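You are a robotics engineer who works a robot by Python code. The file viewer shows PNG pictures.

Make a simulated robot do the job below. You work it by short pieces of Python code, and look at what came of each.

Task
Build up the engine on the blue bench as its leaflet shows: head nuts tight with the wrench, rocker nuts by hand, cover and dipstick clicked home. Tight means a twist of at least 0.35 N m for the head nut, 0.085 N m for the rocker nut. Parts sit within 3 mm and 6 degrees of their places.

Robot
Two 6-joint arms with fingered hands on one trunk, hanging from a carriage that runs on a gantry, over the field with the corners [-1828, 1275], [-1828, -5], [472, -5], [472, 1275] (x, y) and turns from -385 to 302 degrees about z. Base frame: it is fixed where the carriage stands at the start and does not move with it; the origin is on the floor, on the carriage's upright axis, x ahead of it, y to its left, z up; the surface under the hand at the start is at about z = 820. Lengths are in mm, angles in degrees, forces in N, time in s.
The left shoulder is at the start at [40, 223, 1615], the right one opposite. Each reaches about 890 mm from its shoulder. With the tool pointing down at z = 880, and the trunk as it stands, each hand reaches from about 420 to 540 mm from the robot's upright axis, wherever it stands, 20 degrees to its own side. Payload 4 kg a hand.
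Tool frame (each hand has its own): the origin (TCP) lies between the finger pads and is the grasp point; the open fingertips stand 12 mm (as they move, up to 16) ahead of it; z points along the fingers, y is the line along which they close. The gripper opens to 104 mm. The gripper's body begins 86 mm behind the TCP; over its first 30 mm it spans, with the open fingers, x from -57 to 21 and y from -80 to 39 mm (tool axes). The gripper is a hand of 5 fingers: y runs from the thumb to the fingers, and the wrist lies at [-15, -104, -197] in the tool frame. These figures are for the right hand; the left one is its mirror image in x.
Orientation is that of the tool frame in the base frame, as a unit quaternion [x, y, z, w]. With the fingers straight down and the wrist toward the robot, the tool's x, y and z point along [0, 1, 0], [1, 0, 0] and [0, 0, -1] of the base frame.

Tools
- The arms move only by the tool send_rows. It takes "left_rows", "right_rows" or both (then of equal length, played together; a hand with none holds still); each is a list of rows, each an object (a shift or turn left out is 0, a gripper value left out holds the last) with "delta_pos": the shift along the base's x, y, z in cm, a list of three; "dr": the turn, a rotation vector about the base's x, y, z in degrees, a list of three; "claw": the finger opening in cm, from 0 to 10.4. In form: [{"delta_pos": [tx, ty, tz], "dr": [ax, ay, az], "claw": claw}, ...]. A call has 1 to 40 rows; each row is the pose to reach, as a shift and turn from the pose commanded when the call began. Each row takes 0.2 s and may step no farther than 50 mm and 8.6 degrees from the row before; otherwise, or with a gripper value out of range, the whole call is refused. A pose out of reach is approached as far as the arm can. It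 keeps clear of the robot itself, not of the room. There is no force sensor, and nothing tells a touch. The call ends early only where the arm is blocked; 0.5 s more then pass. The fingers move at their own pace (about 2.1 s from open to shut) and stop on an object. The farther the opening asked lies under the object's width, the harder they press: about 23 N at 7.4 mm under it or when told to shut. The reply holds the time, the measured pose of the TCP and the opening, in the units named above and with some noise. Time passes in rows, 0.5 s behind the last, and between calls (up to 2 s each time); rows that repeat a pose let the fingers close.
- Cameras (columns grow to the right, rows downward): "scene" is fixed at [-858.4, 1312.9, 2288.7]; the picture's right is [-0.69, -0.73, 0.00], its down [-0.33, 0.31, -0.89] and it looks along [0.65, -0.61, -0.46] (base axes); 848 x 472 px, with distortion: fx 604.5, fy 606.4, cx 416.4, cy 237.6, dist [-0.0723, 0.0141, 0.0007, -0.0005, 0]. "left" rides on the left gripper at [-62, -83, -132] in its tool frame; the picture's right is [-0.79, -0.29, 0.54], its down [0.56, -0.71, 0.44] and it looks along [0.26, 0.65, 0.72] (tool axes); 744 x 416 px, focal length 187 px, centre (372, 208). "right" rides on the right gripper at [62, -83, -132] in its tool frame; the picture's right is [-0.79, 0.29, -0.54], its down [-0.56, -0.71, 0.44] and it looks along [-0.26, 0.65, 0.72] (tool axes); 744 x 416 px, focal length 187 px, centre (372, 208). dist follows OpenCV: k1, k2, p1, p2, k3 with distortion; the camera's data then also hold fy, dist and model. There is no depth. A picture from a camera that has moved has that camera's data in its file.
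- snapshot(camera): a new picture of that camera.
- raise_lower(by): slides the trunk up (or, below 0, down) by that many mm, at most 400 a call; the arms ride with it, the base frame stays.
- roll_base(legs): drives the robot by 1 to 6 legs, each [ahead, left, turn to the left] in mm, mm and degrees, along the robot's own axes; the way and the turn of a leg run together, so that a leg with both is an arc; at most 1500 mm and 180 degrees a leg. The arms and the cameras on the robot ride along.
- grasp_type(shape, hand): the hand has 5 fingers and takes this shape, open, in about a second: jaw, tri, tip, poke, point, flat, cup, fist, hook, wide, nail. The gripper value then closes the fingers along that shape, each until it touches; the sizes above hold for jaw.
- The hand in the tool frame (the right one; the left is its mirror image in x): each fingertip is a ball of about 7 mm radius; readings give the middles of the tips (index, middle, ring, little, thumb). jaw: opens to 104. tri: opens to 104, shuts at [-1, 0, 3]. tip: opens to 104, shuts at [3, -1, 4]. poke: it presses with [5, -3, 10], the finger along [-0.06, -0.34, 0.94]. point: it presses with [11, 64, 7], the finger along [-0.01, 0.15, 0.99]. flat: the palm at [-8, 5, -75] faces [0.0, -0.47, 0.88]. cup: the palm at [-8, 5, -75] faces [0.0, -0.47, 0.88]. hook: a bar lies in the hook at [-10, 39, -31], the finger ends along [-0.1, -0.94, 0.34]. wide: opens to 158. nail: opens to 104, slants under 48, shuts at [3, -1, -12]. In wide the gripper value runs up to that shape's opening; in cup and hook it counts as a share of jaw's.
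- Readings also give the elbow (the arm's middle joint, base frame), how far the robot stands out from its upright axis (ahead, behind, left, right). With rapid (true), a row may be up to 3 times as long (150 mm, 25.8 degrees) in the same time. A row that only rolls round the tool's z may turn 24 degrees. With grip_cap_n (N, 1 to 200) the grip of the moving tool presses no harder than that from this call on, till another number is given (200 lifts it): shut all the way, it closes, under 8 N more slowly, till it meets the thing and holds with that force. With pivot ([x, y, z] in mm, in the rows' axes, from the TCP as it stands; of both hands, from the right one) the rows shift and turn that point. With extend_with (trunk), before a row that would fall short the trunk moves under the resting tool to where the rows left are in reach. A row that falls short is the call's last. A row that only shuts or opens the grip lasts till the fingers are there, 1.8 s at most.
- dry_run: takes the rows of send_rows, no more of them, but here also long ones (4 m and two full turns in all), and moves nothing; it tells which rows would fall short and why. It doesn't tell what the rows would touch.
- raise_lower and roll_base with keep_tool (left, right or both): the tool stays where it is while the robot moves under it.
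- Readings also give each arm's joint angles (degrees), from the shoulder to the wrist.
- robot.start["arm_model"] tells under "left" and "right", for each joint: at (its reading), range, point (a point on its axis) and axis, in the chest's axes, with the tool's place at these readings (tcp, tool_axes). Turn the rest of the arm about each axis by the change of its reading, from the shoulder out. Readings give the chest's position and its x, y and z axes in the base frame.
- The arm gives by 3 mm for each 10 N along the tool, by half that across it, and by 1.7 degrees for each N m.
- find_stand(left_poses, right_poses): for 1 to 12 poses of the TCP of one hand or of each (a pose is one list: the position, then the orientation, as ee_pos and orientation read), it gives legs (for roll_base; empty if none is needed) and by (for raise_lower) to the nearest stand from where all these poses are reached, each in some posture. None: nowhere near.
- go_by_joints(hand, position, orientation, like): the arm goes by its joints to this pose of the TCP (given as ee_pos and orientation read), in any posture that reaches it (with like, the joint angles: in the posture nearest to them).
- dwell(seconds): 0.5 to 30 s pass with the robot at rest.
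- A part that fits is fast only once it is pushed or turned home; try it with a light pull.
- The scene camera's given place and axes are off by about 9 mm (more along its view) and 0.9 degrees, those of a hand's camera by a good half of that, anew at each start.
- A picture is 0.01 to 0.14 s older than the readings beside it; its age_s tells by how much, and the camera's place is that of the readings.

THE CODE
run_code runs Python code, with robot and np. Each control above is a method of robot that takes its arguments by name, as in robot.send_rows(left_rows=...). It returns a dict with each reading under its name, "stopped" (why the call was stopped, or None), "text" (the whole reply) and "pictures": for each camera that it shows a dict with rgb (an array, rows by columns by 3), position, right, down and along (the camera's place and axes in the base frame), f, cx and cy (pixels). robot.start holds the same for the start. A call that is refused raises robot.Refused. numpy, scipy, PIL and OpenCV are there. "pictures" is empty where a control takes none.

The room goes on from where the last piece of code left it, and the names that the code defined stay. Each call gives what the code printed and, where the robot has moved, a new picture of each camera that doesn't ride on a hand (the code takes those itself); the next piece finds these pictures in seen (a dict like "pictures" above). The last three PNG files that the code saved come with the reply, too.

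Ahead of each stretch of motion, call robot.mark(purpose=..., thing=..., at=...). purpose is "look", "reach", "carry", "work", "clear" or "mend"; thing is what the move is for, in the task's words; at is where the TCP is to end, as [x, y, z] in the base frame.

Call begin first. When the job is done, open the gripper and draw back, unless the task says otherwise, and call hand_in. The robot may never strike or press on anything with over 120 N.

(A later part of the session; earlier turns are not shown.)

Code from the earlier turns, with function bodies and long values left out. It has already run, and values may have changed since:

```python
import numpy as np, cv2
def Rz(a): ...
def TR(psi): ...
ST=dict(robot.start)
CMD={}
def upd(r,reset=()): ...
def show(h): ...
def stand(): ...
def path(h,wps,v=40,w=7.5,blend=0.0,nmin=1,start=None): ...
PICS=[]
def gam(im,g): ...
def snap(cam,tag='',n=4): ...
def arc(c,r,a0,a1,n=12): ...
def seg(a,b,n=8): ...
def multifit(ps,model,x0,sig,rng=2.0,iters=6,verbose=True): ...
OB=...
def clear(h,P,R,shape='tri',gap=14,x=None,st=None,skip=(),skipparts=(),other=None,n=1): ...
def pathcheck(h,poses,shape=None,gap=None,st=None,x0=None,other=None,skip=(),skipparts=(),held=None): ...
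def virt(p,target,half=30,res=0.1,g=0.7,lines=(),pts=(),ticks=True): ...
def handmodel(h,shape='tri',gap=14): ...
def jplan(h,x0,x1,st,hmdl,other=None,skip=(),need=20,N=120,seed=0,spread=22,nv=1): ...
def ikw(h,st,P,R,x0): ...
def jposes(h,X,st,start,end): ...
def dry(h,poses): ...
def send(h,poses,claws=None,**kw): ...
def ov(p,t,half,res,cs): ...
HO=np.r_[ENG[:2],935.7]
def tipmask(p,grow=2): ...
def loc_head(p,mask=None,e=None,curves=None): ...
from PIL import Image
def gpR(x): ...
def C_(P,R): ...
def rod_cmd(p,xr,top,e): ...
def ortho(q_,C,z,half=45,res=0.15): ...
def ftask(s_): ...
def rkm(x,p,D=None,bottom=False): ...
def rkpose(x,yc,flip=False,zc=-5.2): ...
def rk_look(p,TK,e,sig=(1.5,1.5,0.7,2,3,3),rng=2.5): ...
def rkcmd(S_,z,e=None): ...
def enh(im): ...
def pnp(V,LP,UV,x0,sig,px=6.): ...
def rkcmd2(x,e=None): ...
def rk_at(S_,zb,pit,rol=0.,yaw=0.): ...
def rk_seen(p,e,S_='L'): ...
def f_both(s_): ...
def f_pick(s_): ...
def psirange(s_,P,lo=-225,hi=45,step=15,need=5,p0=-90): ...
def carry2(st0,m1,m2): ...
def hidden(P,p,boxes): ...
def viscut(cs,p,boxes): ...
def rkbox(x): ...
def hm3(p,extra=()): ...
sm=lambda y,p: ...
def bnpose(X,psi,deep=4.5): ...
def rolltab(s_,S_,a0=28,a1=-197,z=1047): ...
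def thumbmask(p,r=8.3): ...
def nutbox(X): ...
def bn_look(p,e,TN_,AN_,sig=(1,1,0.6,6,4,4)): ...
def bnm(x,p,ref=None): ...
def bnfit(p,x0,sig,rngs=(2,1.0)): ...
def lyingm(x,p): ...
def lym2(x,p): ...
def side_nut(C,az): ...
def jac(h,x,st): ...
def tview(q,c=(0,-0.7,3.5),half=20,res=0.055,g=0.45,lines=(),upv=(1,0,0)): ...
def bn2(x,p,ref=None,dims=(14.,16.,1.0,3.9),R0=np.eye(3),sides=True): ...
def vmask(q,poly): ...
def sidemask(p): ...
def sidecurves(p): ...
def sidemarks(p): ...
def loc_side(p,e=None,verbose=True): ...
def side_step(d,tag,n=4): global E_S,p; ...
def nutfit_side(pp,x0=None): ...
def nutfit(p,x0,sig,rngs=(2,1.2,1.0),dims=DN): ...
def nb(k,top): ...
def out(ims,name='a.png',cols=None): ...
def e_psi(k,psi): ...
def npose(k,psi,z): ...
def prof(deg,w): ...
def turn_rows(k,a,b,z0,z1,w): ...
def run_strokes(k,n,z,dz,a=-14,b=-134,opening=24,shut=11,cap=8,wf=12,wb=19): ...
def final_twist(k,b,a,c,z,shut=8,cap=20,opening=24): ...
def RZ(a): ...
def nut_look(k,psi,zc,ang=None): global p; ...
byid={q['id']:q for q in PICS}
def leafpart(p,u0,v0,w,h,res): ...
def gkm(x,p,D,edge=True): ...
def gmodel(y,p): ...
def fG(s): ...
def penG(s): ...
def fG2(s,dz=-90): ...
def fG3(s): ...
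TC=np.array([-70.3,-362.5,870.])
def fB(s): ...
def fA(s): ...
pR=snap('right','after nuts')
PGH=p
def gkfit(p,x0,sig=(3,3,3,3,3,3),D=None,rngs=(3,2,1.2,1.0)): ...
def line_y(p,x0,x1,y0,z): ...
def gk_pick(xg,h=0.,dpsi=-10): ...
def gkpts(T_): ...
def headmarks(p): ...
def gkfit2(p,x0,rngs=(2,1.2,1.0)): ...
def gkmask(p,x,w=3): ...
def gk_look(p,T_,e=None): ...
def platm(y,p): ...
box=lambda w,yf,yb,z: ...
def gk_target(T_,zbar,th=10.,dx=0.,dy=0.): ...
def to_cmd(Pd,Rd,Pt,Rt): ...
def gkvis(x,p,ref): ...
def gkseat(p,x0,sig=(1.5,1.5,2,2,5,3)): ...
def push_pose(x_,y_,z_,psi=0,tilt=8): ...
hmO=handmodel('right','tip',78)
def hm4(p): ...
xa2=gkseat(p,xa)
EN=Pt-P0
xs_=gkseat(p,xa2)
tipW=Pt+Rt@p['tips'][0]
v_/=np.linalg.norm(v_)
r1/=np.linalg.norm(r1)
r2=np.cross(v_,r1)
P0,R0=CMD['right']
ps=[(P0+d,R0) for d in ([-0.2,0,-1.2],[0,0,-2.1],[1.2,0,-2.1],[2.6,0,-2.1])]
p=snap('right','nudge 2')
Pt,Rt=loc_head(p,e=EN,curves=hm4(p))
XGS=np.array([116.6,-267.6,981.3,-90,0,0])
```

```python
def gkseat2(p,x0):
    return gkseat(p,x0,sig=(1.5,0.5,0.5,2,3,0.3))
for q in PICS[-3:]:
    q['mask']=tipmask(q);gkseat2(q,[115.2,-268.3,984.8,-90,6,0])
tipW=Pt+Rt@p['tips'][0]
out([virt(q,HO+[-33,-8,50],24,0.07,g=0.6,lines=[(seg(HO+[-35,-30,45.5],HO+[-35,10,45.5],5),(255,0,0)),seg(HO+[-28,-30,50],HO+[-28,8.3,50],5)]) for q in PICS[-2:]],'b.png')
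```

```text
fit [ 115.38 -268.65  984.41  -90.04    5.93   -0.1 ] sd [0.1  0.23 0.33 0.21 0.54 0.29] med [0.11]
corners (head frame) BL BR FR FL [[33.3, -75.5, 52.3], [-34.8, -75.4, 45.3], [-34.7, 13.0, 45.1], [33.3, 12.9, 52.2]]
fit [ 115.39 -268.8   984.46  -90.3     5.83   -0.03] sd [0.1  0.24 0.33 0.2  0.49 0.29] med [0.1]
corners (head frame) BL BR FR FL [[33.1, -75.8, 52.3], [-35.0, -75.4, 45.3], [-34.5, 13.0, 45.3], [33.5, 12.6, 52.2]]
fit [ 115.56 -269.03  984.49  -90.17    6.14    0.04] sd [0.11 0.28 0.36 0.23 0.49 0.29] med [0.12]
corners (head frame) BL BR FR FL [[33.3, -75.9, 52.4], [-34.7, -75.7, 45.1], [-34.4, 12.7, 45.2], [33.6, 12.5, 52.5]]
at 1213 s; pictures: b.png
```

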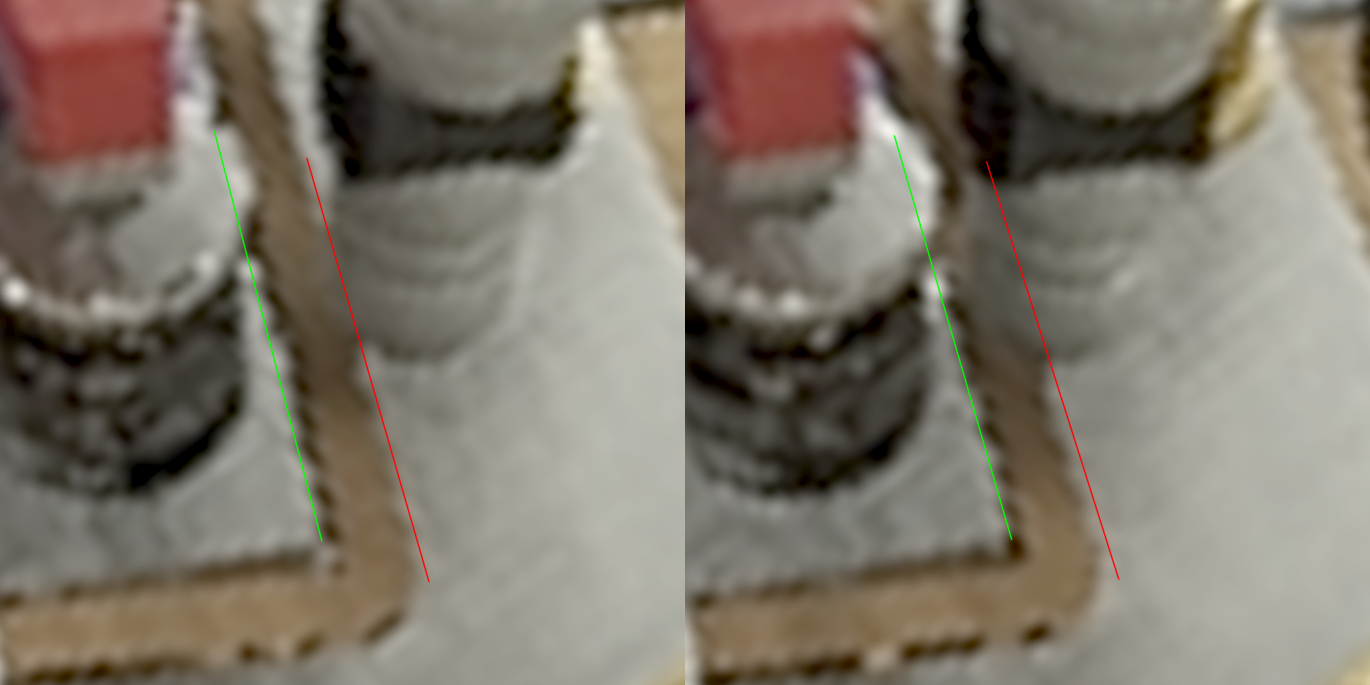

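```python
P0,R0=CMD['right']
ps=[(P0+d,R0) for d in ([0.2,0,-0.9],[1.1,0.5,-1.0],[2.0,1.0,-1.0])]
send('right',ps);upd(robot.dwell(seconds=0.5));show('right');print(ST['right_fingertips'])
p=snap('right','nudge 3');Pt,Rt=loc_head(p,e=EN,curves=hm4(p))
print('index tip (head frame)',Pt+Rt@p['tips'][0]-HO)
p['mask']=tipmask(p);gkseat2(p,[115.6,-268.3,984.8,-90,6,0])
out([virt(p,HO+[0,0,52],55,0.15),ov(p,HO+[0,0,52],55,0.15,gkvis(XGS,p,XGS))],'b.png')
```

```text
right t 1214.3 P [  73.5 -201.1  991. ] err [-0.9  4.3  3.4] rerr [-0.6  0.4  0.7] psi -92.0 tilt 9.5 gap 80.1 q [-28.8  22.1 122.6  -8.9 -65.2  65.6]
[[9.9, 45.7, 4.4], [-9.9, -3.9, -47.5], [-25.8, -6.8, -55.0], [-42.1, -10.3, -62.7], [0.0, -48.4, 3.4]]
fit [-0.13 -0.12 -0.01  0.02 -0.07 -0.02] sd [0.21 0.24 0.23 0.08 0.06 0.06] n 302 / 426 med 0.25
tool by camera [  73.8 -203.4  990.9] minus reading [ 0.3 -2.3 -0.1] minus cmd [-0.6  2.1  3.4]
index tip (head frame) [-33.5 -12.   52.4]
fit [ 115.5  -269.09  984.    -90.4     5.51   -0.1 ] sd [0.15 0.27 0.35 0.37 0.65 0.29] med [0.11]
corners (head frame) BL BR FR FL [[33.1, -76.1, 51.7], [-34.9, -75.7, 45.1], [-34.3, 12.7, 44.9], [33.8, 12.3, 51.5]]
at 1214 s; pictures: scene, b.png
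```

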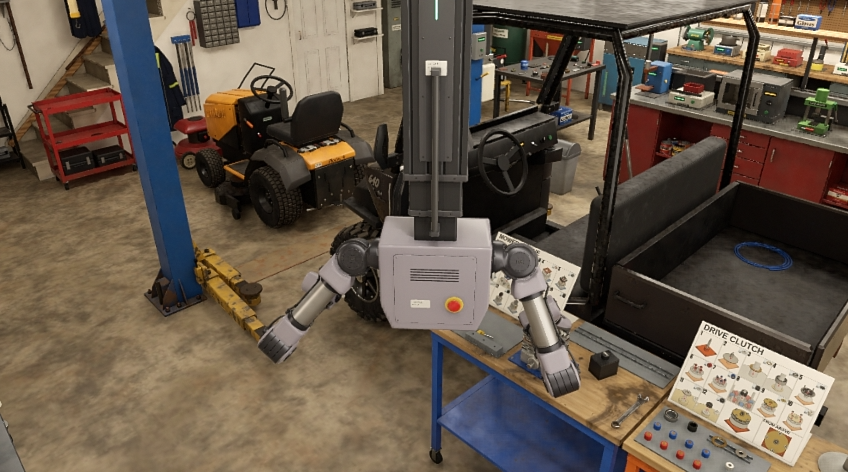

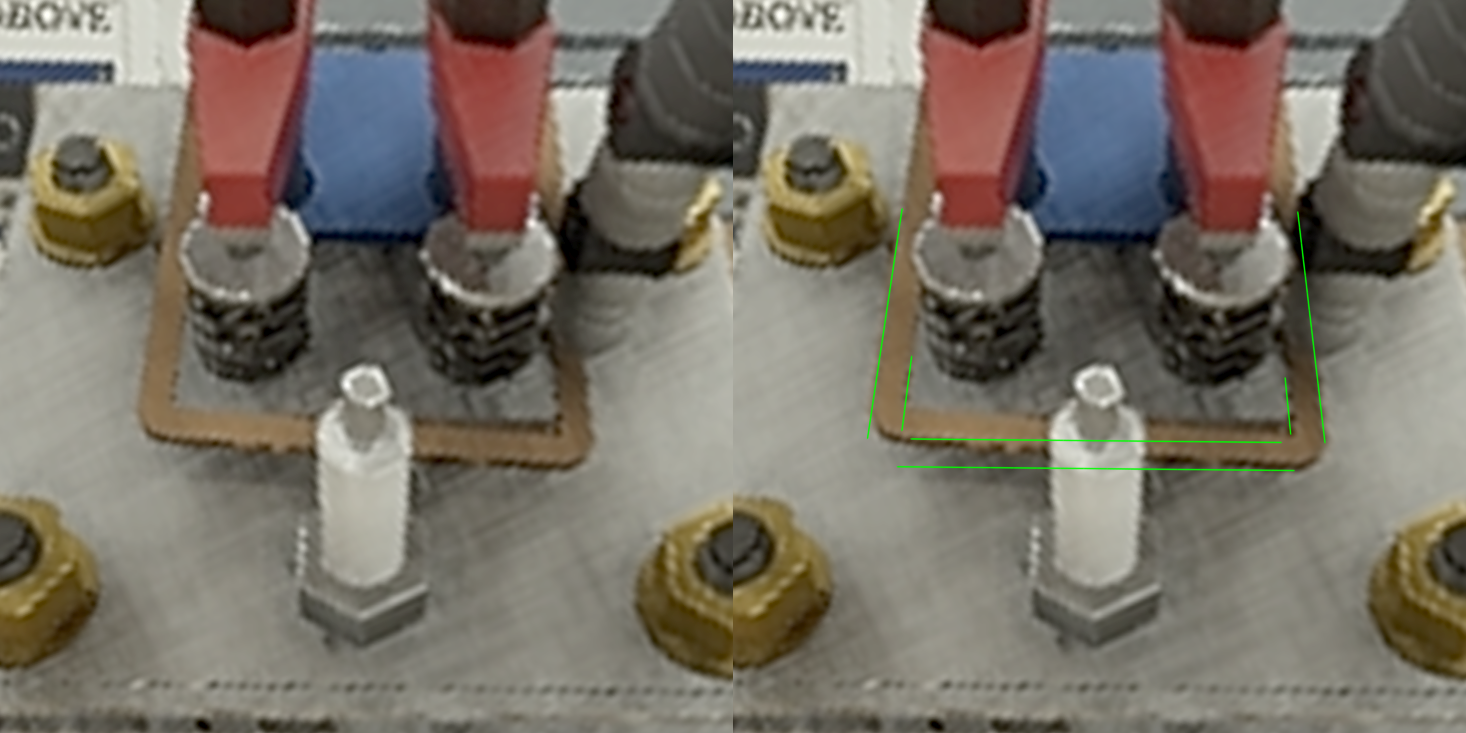

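```python
P0,R0=CMD['right'];TI=np.array([9.6,46.3,3.8]);EN=np.array([-0.4,2.9,2.0])
def tipcmd(x_,y_,z_): return HO+[x_,y_,z_]-Rt@TI-EN,R0
print(P0+EN+Rt@TI-HO)
ps=[tipcmd(*v) for v in ((-35,-12,53.5),(-39,-12,54),(-42.5,-12,53),(-43,-12,51),(-42.5,-12,50.3),(-41,-12,50.3),(-39.5,-12,50.3),(-38,-11.7,50.3),(-36.8,-11.4,50.3))]
send('right',ps);upd(robot.dwell(seconds=0.5));show('right');print(ST['right_fingertips'])
p=snap('right','nudge 4');Pt,Rt=loc_head(p,e=EN,curves=hm4(p))
print('index tip (head frame)',Pt+Rt@p['tips'][0]-HO)
p['mask']=tipmask(p)
out([virt(p,HO+[0,0,52],55,0.15),ov(p,HO+[0,0,52],55,0.15,gkvis(XGS,p,XGS))],'b.png')
```

```text
[-33.7 -11.8  51.6]
right t 1217.0 P [  70.5 -200.9  989.1] err [-0.8  4.2  2.8] rerr [-0.7  0.4  0.6] psi -92.0 tilt 9.5 gap 80.1 q [-29.5  22.6 122.6  -8.9 -64.7  66.3]
[[9.9, 45.7, 4.4], [-9.9, -3.9, -47.5], [-25.8, -6.8, -55.0], [-42.1, -10.3, -62.7], [0.0, -48.4, 3.4]]
fit [-0.18 -0.36 -0.09  0.05 -0.1  -0.01] sd [0.21 0.22 0.22 0.08 0.06 0.06] n 308 / 440 med 0.22
tool by camera [  70.6 -203.3  989.3] minus reading [ 0.1 -2.4  0.2] minus cmd [-0.8  1.8  3. ]
index tip (head frame) [-36.6 -11.9  50.7]
at 1217 s; pictures: scene, b.png
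```

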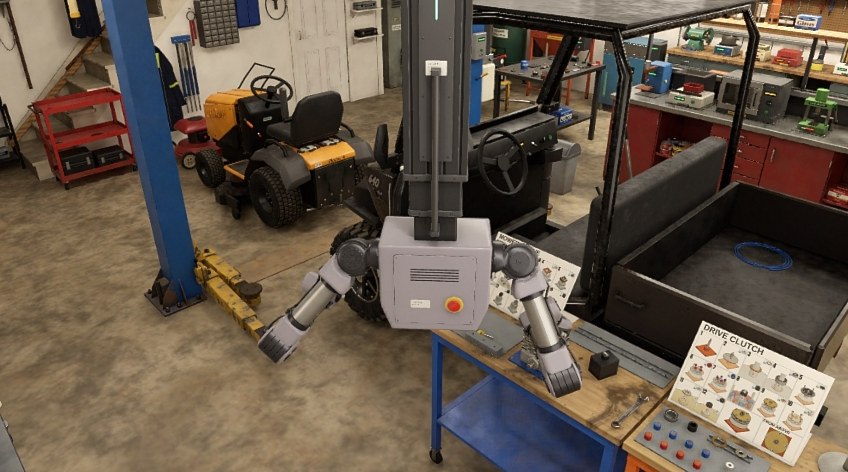

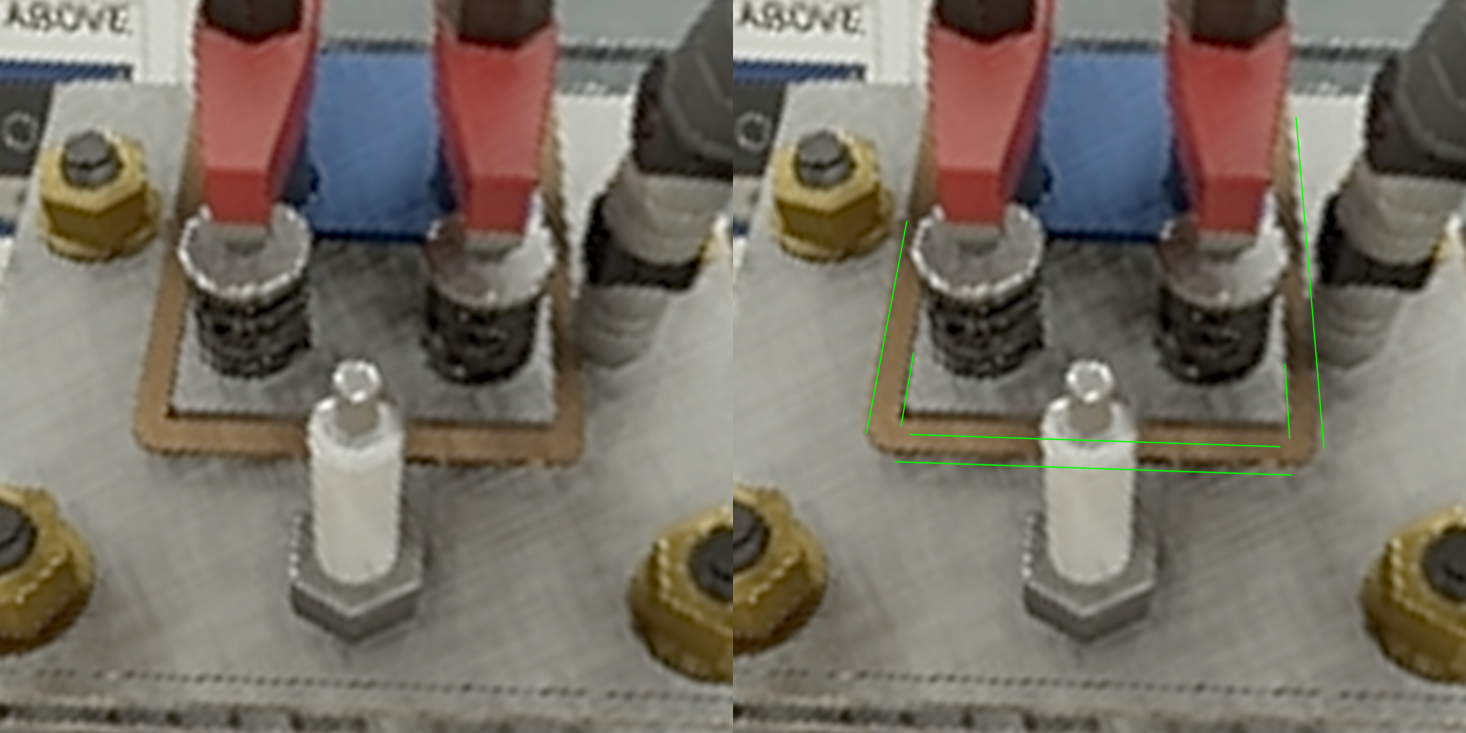

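```python
xs_=gkseat(p,[116.9,-268.9,981.3,-90,0,0],sig=(1.5,1.0,1.0,2,3,0.5))
out([ov(p,HO+[0,0,52],55,0.15,gkvis(xs_,p,xs_)),virt(p,HO+[10,8,47],28,0.076,g=0.7)],'b.png')
```

```text
fit [ 117.39 -270.26  981.02  -89.68    0.32    0.18] sd [0.11 0.32 0.4  0.31 0.57 0.46] med [0.09]
corners (head frame) BL BR FR FL [[35.7, -76.9, 45.4], [-32.7, -77.2, 45.0], [-33.2, 11.2, 45.3], [35.2, 11.5, 45.7]]
at 1217 s; pictures: b.png
```

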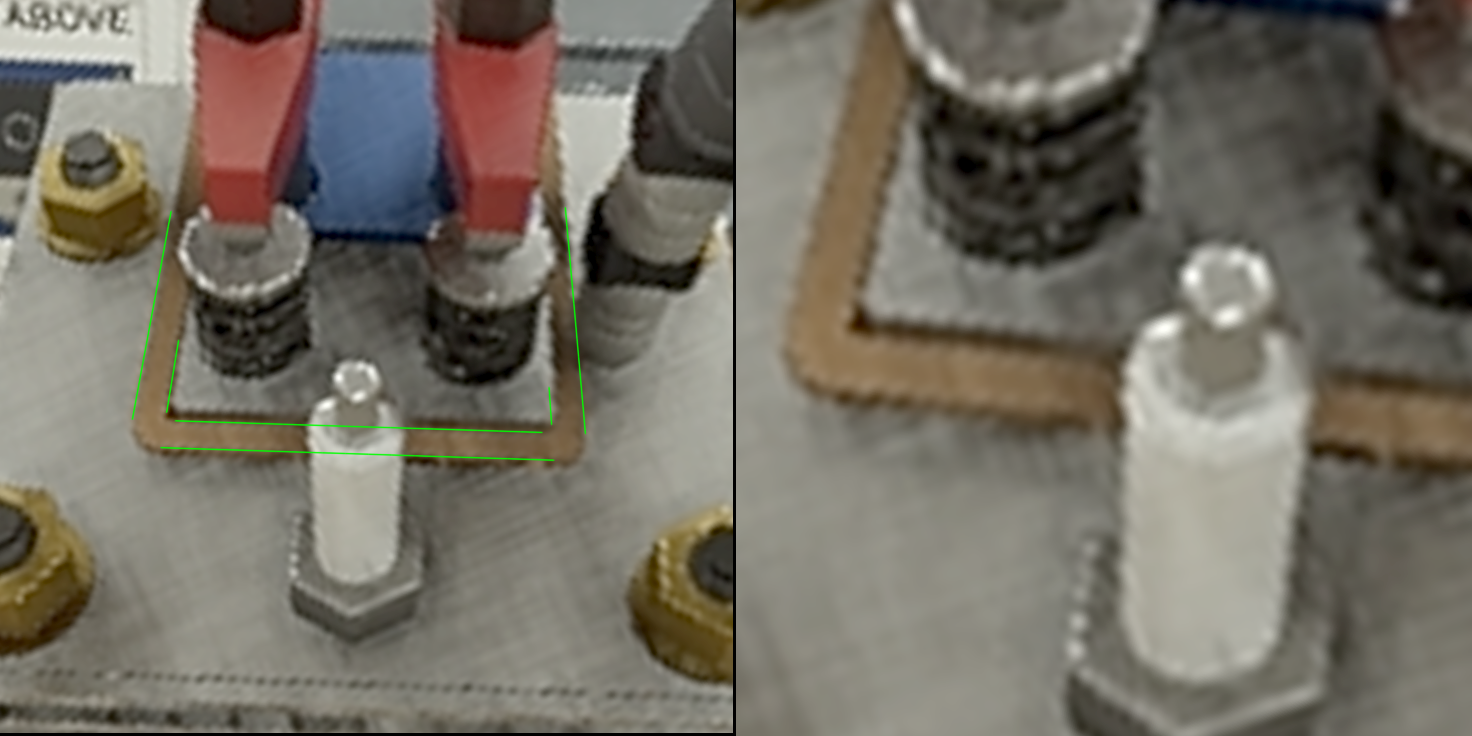

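```python
PN4=p;P0,R0=CMD['right']
robot.mark(purpose='clear',thing='cover gasket',at=[60.,-205.,1070.])
send('right',[(P0+[-2,0,0.6],R0),(P0+[-5,0,3],R0),(P0+[-7,0,9],R0)]);upd(robot.dwell(seconds=0.5));show('right')
p=snap('right','nudge off');Pt,Rt=loc_head(p,e=EN,curves=hm4(p));p['mask']=tipmask(p);print(p['d'],PN4['d'])
xs_=gkseat(p,[116.9,-268.9,981.3,-90,0,0],sig=(1.5,1.0,0.3,2,3,0.5))
pl=[seg(HO+[-28.5,8.5,z_],HO+[28.5,8.5,z_],5) for z_ in (44,50)]
PNH=[q for q in PICS if q['tag']=='nudge hover'][0];PBH=[q for q in PICS if q['tag']=='blk2 over stud'][0]
out([virt(q,HO+[0,8,47],40,0.11,g=0.8,pts=[HO+[s*28.5,8.5,z_] for s in (1,-1) for z_ in (44,50)]) for q in (PBH,PNH,PN4,p)],'b.png',cols=2)
```

```text
right t 1218.6 P [  65.2 -200.6  997.4] err [0.9 4.5 2.1] rerr [-0.1  0.3  0.7] psi -92.0 tilt 9.5 gap 80.4 q [-31.   25.8 124.3  -7.1 -65.6  68.4]
fit [ 0.01  0.54  0.29 -0.04  0.02 -0.02] sd [0.21 0.23 0.22 0.08 0.06 0.05] n 331 / 438 med 0.21
tool by camera [  64.1 -200.4  998.6] minus reading [-1.1  0.2  1.2] minus cmd [-0.2  4.7  3.3]
[ 0.2  0.8  1.4  0.1 -0.1  0. ] [-0.6 -2.7  0.9  0.2 -0.4 -0. ]
fit [ 116.73 -266.76  981.4   -89.88    0.63   -0.23] sd [0.09 0.25 0.24 0.19 0.59 0.44] med [0.09]
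corners (head frame) BL BR FR FL [[34.9, -73.5, 46.3], [-33.5, -73.6, 45.5], [-33.7, 14.8, 45.1], [34.7, 14.9, 45.9]]
at 1219 s; pictures: scene, b.png
```

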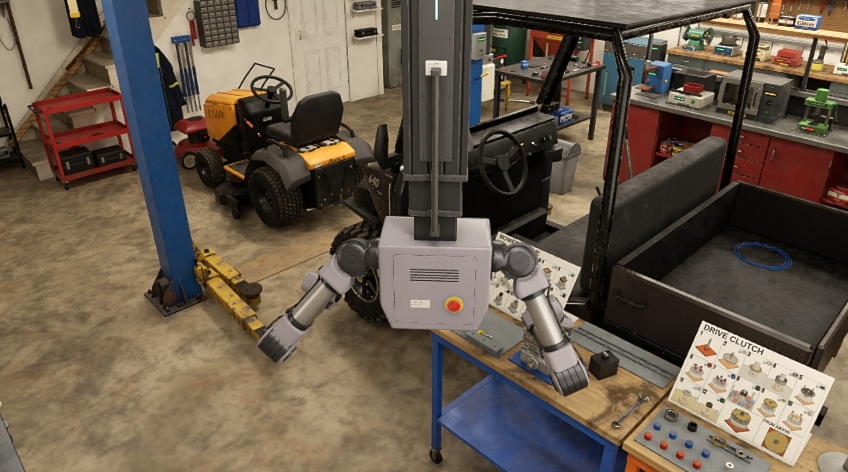

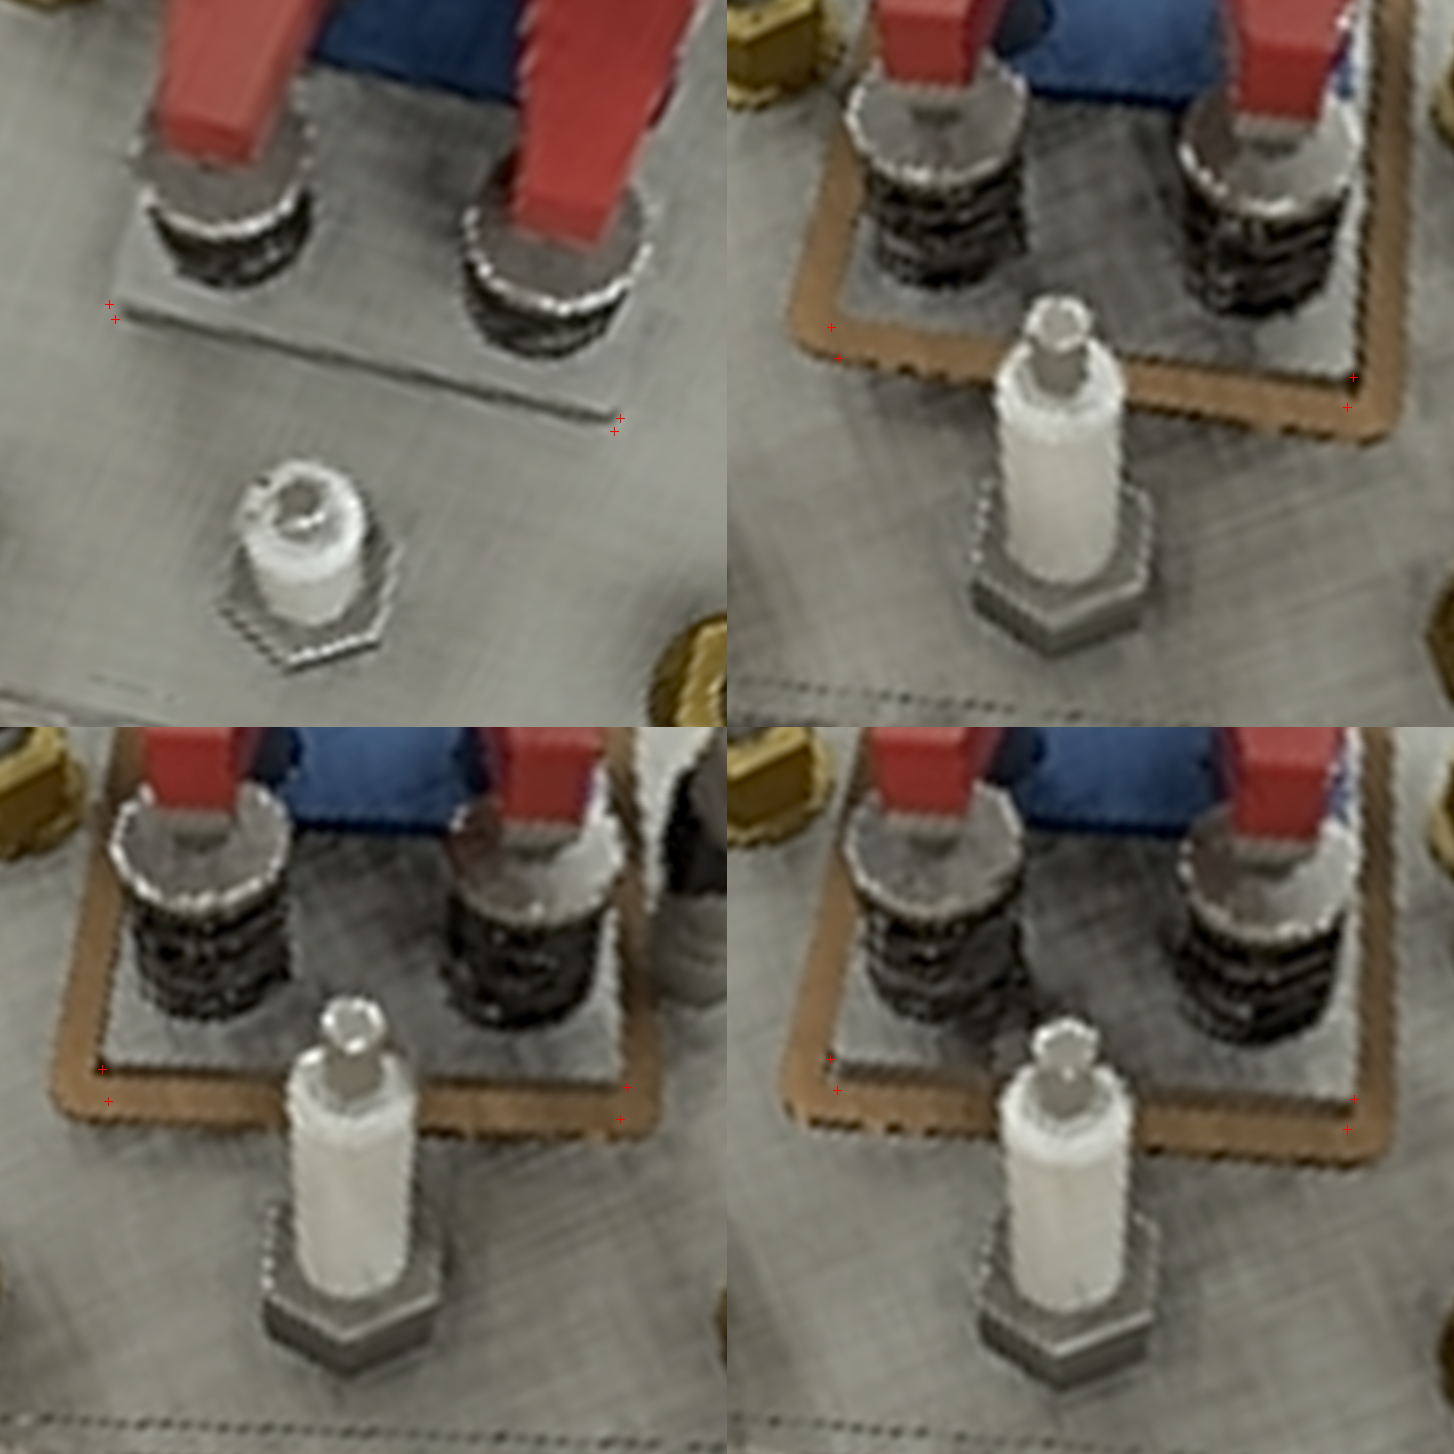

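```python
XGS=xs_
def cvm(x,p,D,ref=None,knob=True,inset=3):
    """cover: x[:3] centre of the bottom rim; local x across, y along; visible edges"""
    W,L,H_,kr,kh,ky=D;R=gpR(x);r0=x if ref is None else ref;c=(p['position']-r0[:3])@gpR(r0);w,l=W/2,L/2;cs=[]
    vis={('x',1):c[0]>w+2,('x',-1):c[0]<-w-2,('y',1):c[1]>l+2,('y',-1):c[1]<-l-2}
    for s in (1,-1):
        cs.append(seg((s*w,-l+inset,H_),(s*w,l-inset,H_),22));cs.append(seg((-w+inset,s*l,H_),(w-inset,s*l,H_),18))
        if vis[('x',s)]: cs.append(seg((s*w,-l+inset,0),(s*w,l-inset,0),22))
        if vis[('y',s)]: cs.append(seg((-w+inset,s*l,0),(w-inset,s*l,0),18))
        for t in (1,-1):
            if vis[('x',s)] or vis[('y',t)]: cs.append(seg((s*w,t*l,inset),(s*w,t*l,H_-inset),16))
    if knob:
        a=np.degrees(np.arctan2(c[1]-ky,c[0]));cs.append(arc((0,ky,H_),kr,a-70,a+70,12));cs.append(arc((0,ky,H_+kh-0.7),kr,a+110,a+250,12))
    return [(x[:3]+c_@R.T,0) for c_ in cs]
DC=[63,83,67,13.5,18,0.];xc=np.array([-70.3,-362.5,820,-20,0,0.])
cv_=[byid[i] for i in (108,118,120,270)]+[PGH,pR]
out([ov(q,TC,75,0.3,cvm(xc,q,DC)) for q in cv_],cols=3)
```

```text
at 1219 s; pictures: a.png
```

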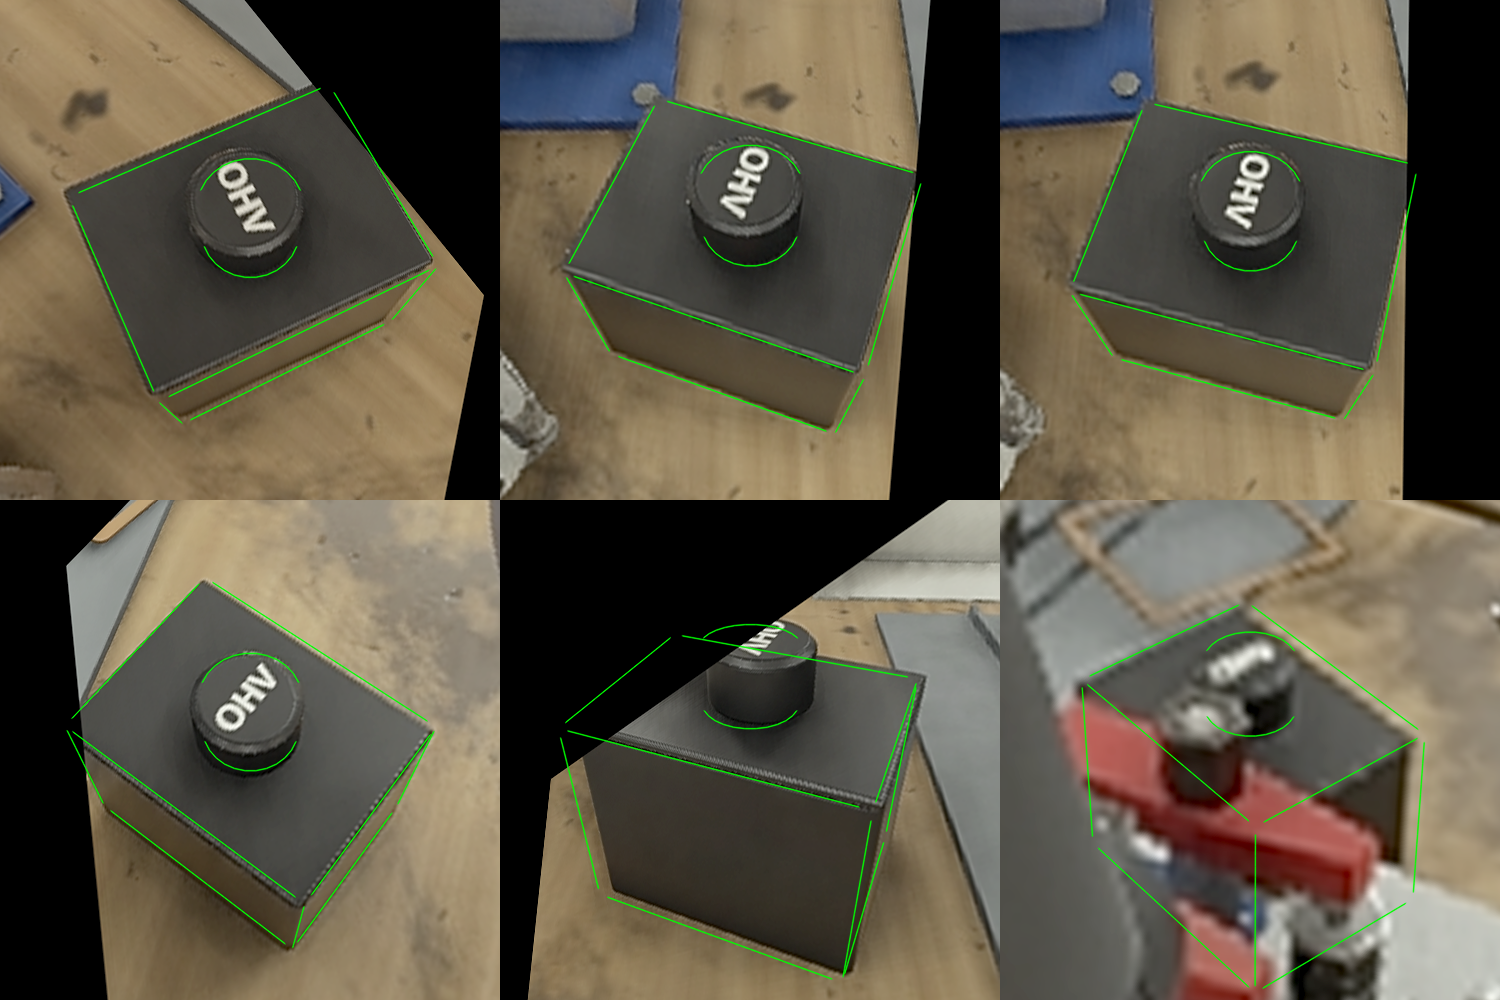

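```python
OB['cover']=('b',np.array([-70.3,-362.5,853.5]),np.array([31.5,41.5,33.5]),Rz(-20))
def cv_pick(xc,h=0.,depth=21.):
    R=TR(xc[3]);return np.r_[xc[:2],820+67-depth+3+h]+R@[5,0,0],R
e_=np.array([0.,3.5,2.3]);P0,R0=CMD['right'];st=stand()
up_=[(P0+[-4,0,30],R0),(P0+[-14,-6,62],R0)]
ps0=path('right',up_,v=22,blend=4);hmJ=handmodel('right','jaw',104)
c0=pathcheck('right',[(a+e_,b) for a,b in ps0],hmO);print(c0,clear('right',ps0[-1][0]+e_,R0,hmJ,n=2))
goal=C_(*cv_pick(xc,48))
x1=ikw('right',st,*goal,np.array([-12,59,72,99,-46,-63.]));print(x1)
A=jplan('right',c0['x'],x1,st,hmJ,need=20,N=80);ps=path('right',jposes('right',A['X'],st,ps0[-1],goal),38,7.8,6,start=ps0[-1])
print(A['worst'],pathcheck('right',ps,hmJ,x0=c0['x']),dry('right',ps0+ps))
print(np.round(A['X'][::10]));print([np.round(a).tolist() for a,b in ps])
```

```text
{'margin': 9.6, 'clear': (11.8, 'nutBR', 'indextip', 0), 'jump': 8, 'n': 5, 'x': array([-39. ,  47.7, 134.4,  -0.2, -70.4,  87.9])} [(27.1, 'bnR', 'indextip'), (31.1, 'rstudR', 'indextip')]
[ -9.5  55.7  68.9  96.  -47.4 -64.4]
(1.1000000000000014, (21.1, 'rockR', 'indextip'), 2) {'margin': 13.2, 'clear': (21.1, 'rockR', 'indextip', 1), 'jump': 17, 'n': 12, 'x': array([ -9.5,  55.7,  68.9,  96. , -47.4, -64.4])} (True, 'every row is in reach')
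[[-39.  48. 134.  -0. -70.  88.]
 [-30.  50. 124.  12. -67.  69.]
 [-23.  52. 114.  24. -63.  51.]
 [-17.  54. 105.  36. -60.  32.]
 [-12.  55.  97.  48. -57.  12.]
 [-10.  56.  89.  60. -54.  -7.]
 [ -8.  56.  81.  73. -52. -27.]
 [ -8.  56.  75.  85. -49. -46.]]
[[49.0, -225.0, 1049.0], [45.0, -253.0, 1035.0], [39.0, -281.0, 1023.0], [30.0, -308.0, 1014.0], [19.0, -331.0, 1005.0], [7.0, -351.0, 996.0], [-6.0, -365.0, 987.0], [-19.0, -373.0, 975.0], [-33.0, -376.0, 960.0], [-48.0, -373.0, 941.0], [-61.0, -366.0, 924.0], [-69.0, -361.0, 915.0]]
at 1219 s; pictures: scene
```

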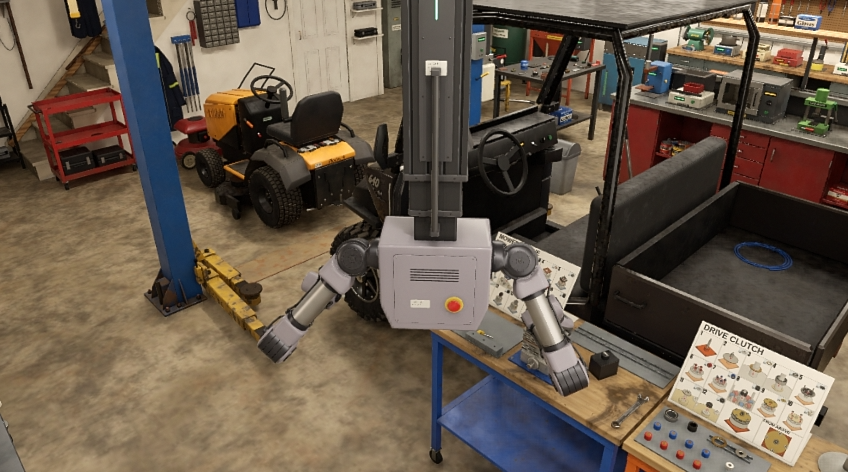

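```python
up_=[(P0+[-5,0,30],R0),(P0+[-26,-10,62],R0)]
ps0=path('right',up_,v=22,blend=4);c0=pathcheck('right',[(a+e_,b) for a,b in ps0],hmO);print(c0)
A=jplan('right',c0['x'],x1,st,hmJ,need=28,N=80);ps=path('right',jposes('right',A['X'],st,ps0[-1],goal),36,7.5,6,start=ps0[-1])
c=pathcheck('right',ps,hmJ,x0=c0['x']);print(c);assert c['clear'][0]>18 and dry('right',ps0+ps)[0]
robot.mark(purpose='reach',thing='cover',at=[float(v) for v in cv_pick(xc)[0]])
send('right',ps0);upd(robot.grasp_type(shape='jaw',hand='right'))
send('right',ps,[86]*len(ps));upd(robot.dwell(seconds=0.5));show('right');print(ST['right_fingertips'])
p=snap('right','cover hover');PCH=p
Image.fromarray(gam(cv2.resize(p['rgb'],None,fx=2,fy=2,interpolation=cv2.INTER_CUBIC),0.7)).save('a.png')
out([ov(p,TC,75,0.17,cvm(xc,p,DC))],'b.png')
```

```text
{'margin': 10.5, 'clear': (12.2, 'nutBR', 'indextip', 0), 'jump': 14, 'n': 5, 'x': array([-49.2,  64.3, 133.5,  -1.5, -64.1, 107. ])}
{'margin': 14.2, 'clear': (28.2, 'cover', 'thumbtip', 11), 'jump': 17, 'n': 12, 'x': array([ -9.5,  55.7,  68.9,  96. , -47.4, -64.4])}
right t 1224.5 P [ -67.8 -356.8  916.4] err [0.8 4.5 1.7] rerr [-0.3  0.   0.7] psi -20.0 tilt 0.2 gap 86.3 q [-10.9  56.3  70.2  96.9 -46.7 -64.7]
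[[10.4, 49.7, 3.5], [-9.7, 49.9, 4.1], [-29.9, 51.0, 0.5], [-53.1, 45.5, -14.0], [0.1, -50.6, 3.1]]
at 1225 s; pictures: scene, a.png, b.png
```

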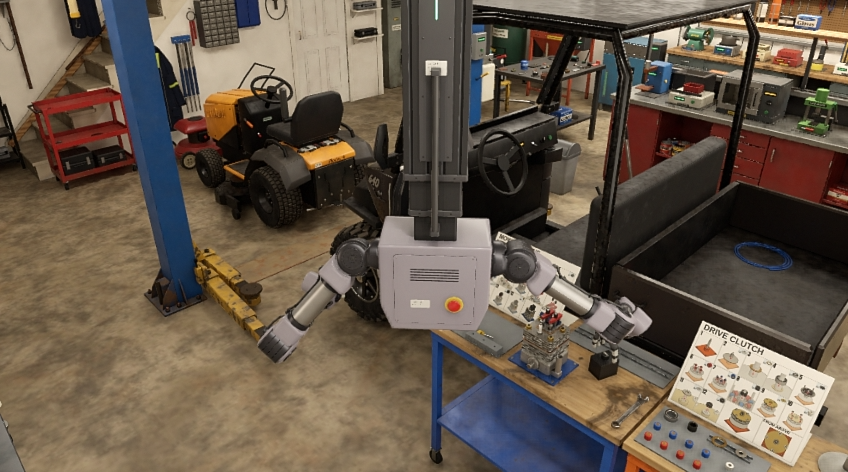

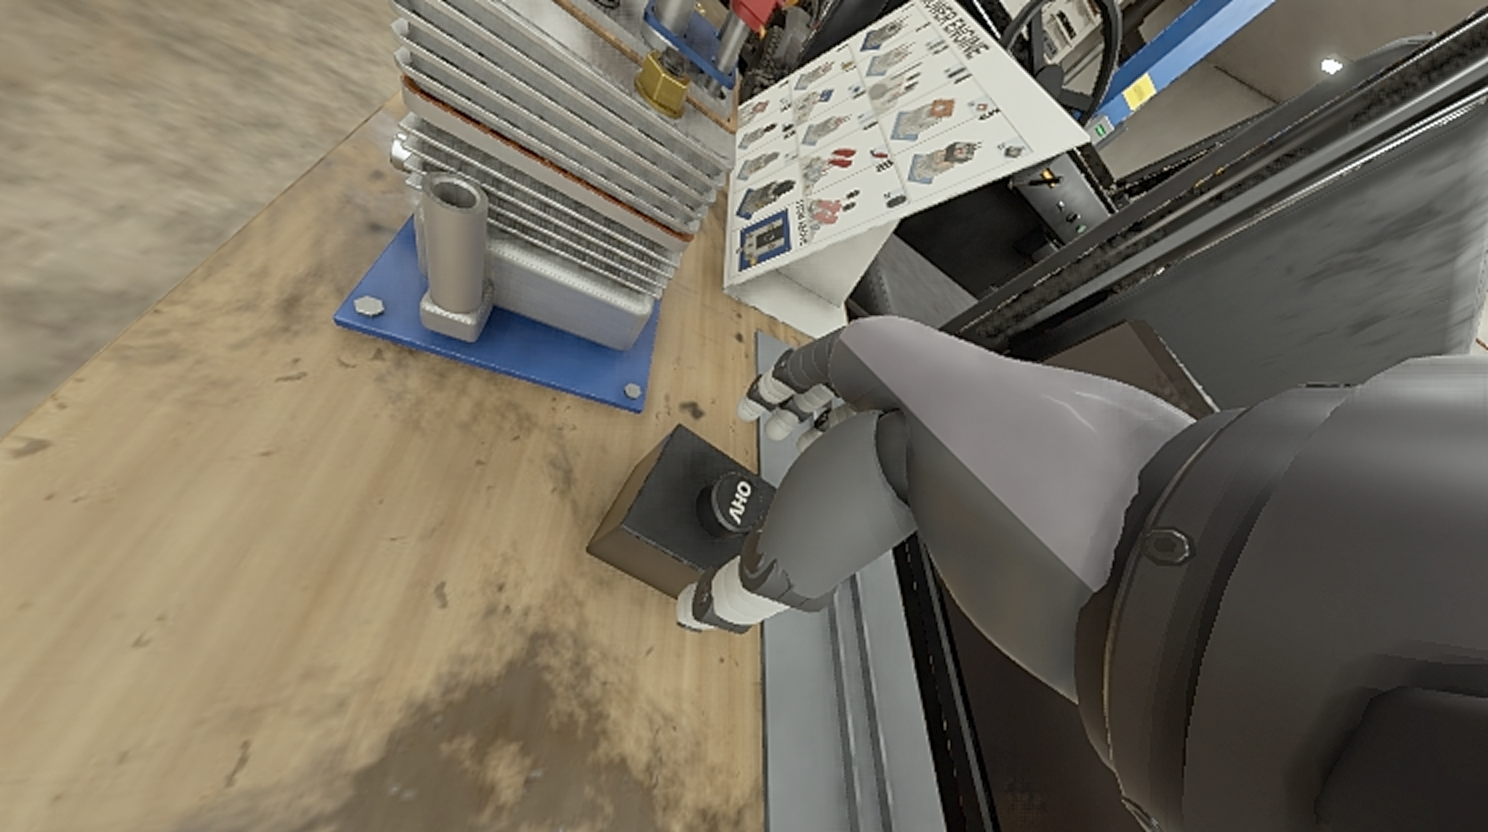

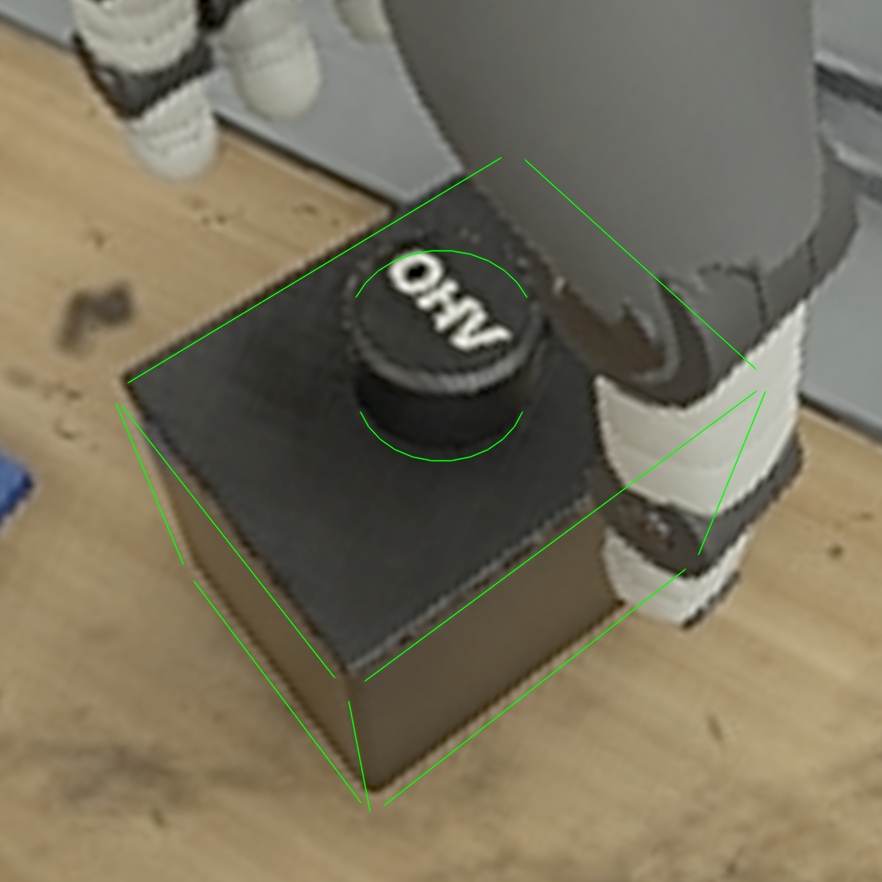

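```python
def cvm(x,p,D,ref=None,knob=True,inset=3,near=True):
    """cover: x[:3] centre of the bottom rim; local x across, y along; visible edges (top edges rounded by ch)"""
    W,L,H_,kr,kh,ch=D;R=gpR(x);r0=x if ref is None else ref;c=(p['position']-r0[:3])@gpR(r0);hw=(W/2,L/2);cs=[]
    def mk(ax,u,z,t): return np.array([u,t,z]) if ax==0 else np.array([t,u,z])
    vis={(ax,s):s*c[ax]>hw[ax]+3 for ax in (0,1) for s in (1,-1)}
    for ax in (0,1):
        e=hw[1-ax]-inset
        for s in (1,-1):
            if vis[ax,s]:
                cs.append(seg(mk(ax,s*hw[ax],0,-e),mk(ax,s*hw[ax],0,e),22))
                if near: cs.append(seg(mk(ax,s*hw[ax],H_-ch,-e),mk(ax,s*hw[ax],H_-ch,e),22))
            else:
                d=np.array([hw[ax]-s*c[ax],c[2]-H_]);d/=np.linalg.norm(d);n=np.array([d[1],d[0]])
                u=s*(hw[ax]-ch+ch*n[0]);z=H_-ch+ch*n[1];cs.append(seg(mk(ax,u,z,-e),mk(ax,u,z,e),22))
    for s in (1,-1):
        for t in (1,-1):
            if vis[0,s]!=vis[1,t]: cs.append(seg((s*hw[0],t*hw[1],inset),(s*hw[0],t*hw[1],H_-inset),16))
    if knob:
        a=np.degrees(np.arctan2(c[1],c[0]));cs.append(arc((0,0,H_+kh-1.5),kr,a-70,a+70,12))
    return [(x[:3]+c_@R.T,0) for c_ in cs]
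MJ=np.ones((416,744),np.uint8)
cv2.fillPoly(MJ,[np.array([(366,198),(366,214),(382,224),(392,236),(378,262),(366,278),(348,284),(336,300),(336,318),(376,320),(420,308),(432,290),(460,275),(500,330),(545,358),(744,416),(744,150),(420,150),(385,170)],np.int32)],0)
PCH['mask']=MJ
cv_=[byid[i] for i in (108,118,120,270)]+[PGH,PCH];ix={q['id']:i for i,q in enumerate(cv_)}
for q in cv_[:4]: q['mask']=None
PGH['mask']=None
def cmodel(y,p):
    s=y[8+3*ix[p['id']]:11+3*ix[p['id']]];xx=np.r_[y[0],y[1],820,y[2],0,0]
    return [(c+s,0) for c,_ in cvm(xx,p,[*y[3:6],y[6],y[7],1.0],ref=xc)]
y=np.r_[-70.3,-362.5,-20,63,83,67,13.5,18,0.5,0.5,0.5,0.5,0.5,0.5,0,0.3,0,0,1,-1,1.5,-3,0,1.3,-1.6,0.5]
for r_ in (4,2.5,1.5,1.0): y=multifit(cv_,cmodel,y,[1,1,2,1.5,1.5,2,1,1.5]+[1.3]*18,rng=r_,verbose=r_==1.0)
out([ov(q,TC,75,0.3,cmodel(y,q)) for q in cv_],cols=3);YC=y
```

```text
fit [ -69.63 -362.57  -20.38   61.93   82.3    70.03   14.37   17.16    0.64    0.92    1.55    0.15    0.89   -0.83   -0.46    0.58    0.32    2.06    0.2
    1.31    1.99   -2.8    -2.22    0.56   -2.18   -1.62] sd [0.48 0.47 0.04 0.14 0.18 0.17 0.07 0.11 0.47 0.47 0.53 0.49 0.47 0.5  0.48 0.47 0.54 0.55 0.47 0.59 0.51 0.47 0.33 0.48 0.5  0.56] med [0.1  0.19 0.17 0.11 0.11 0.1 ]
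at 1225 s; pictures: a.png
```

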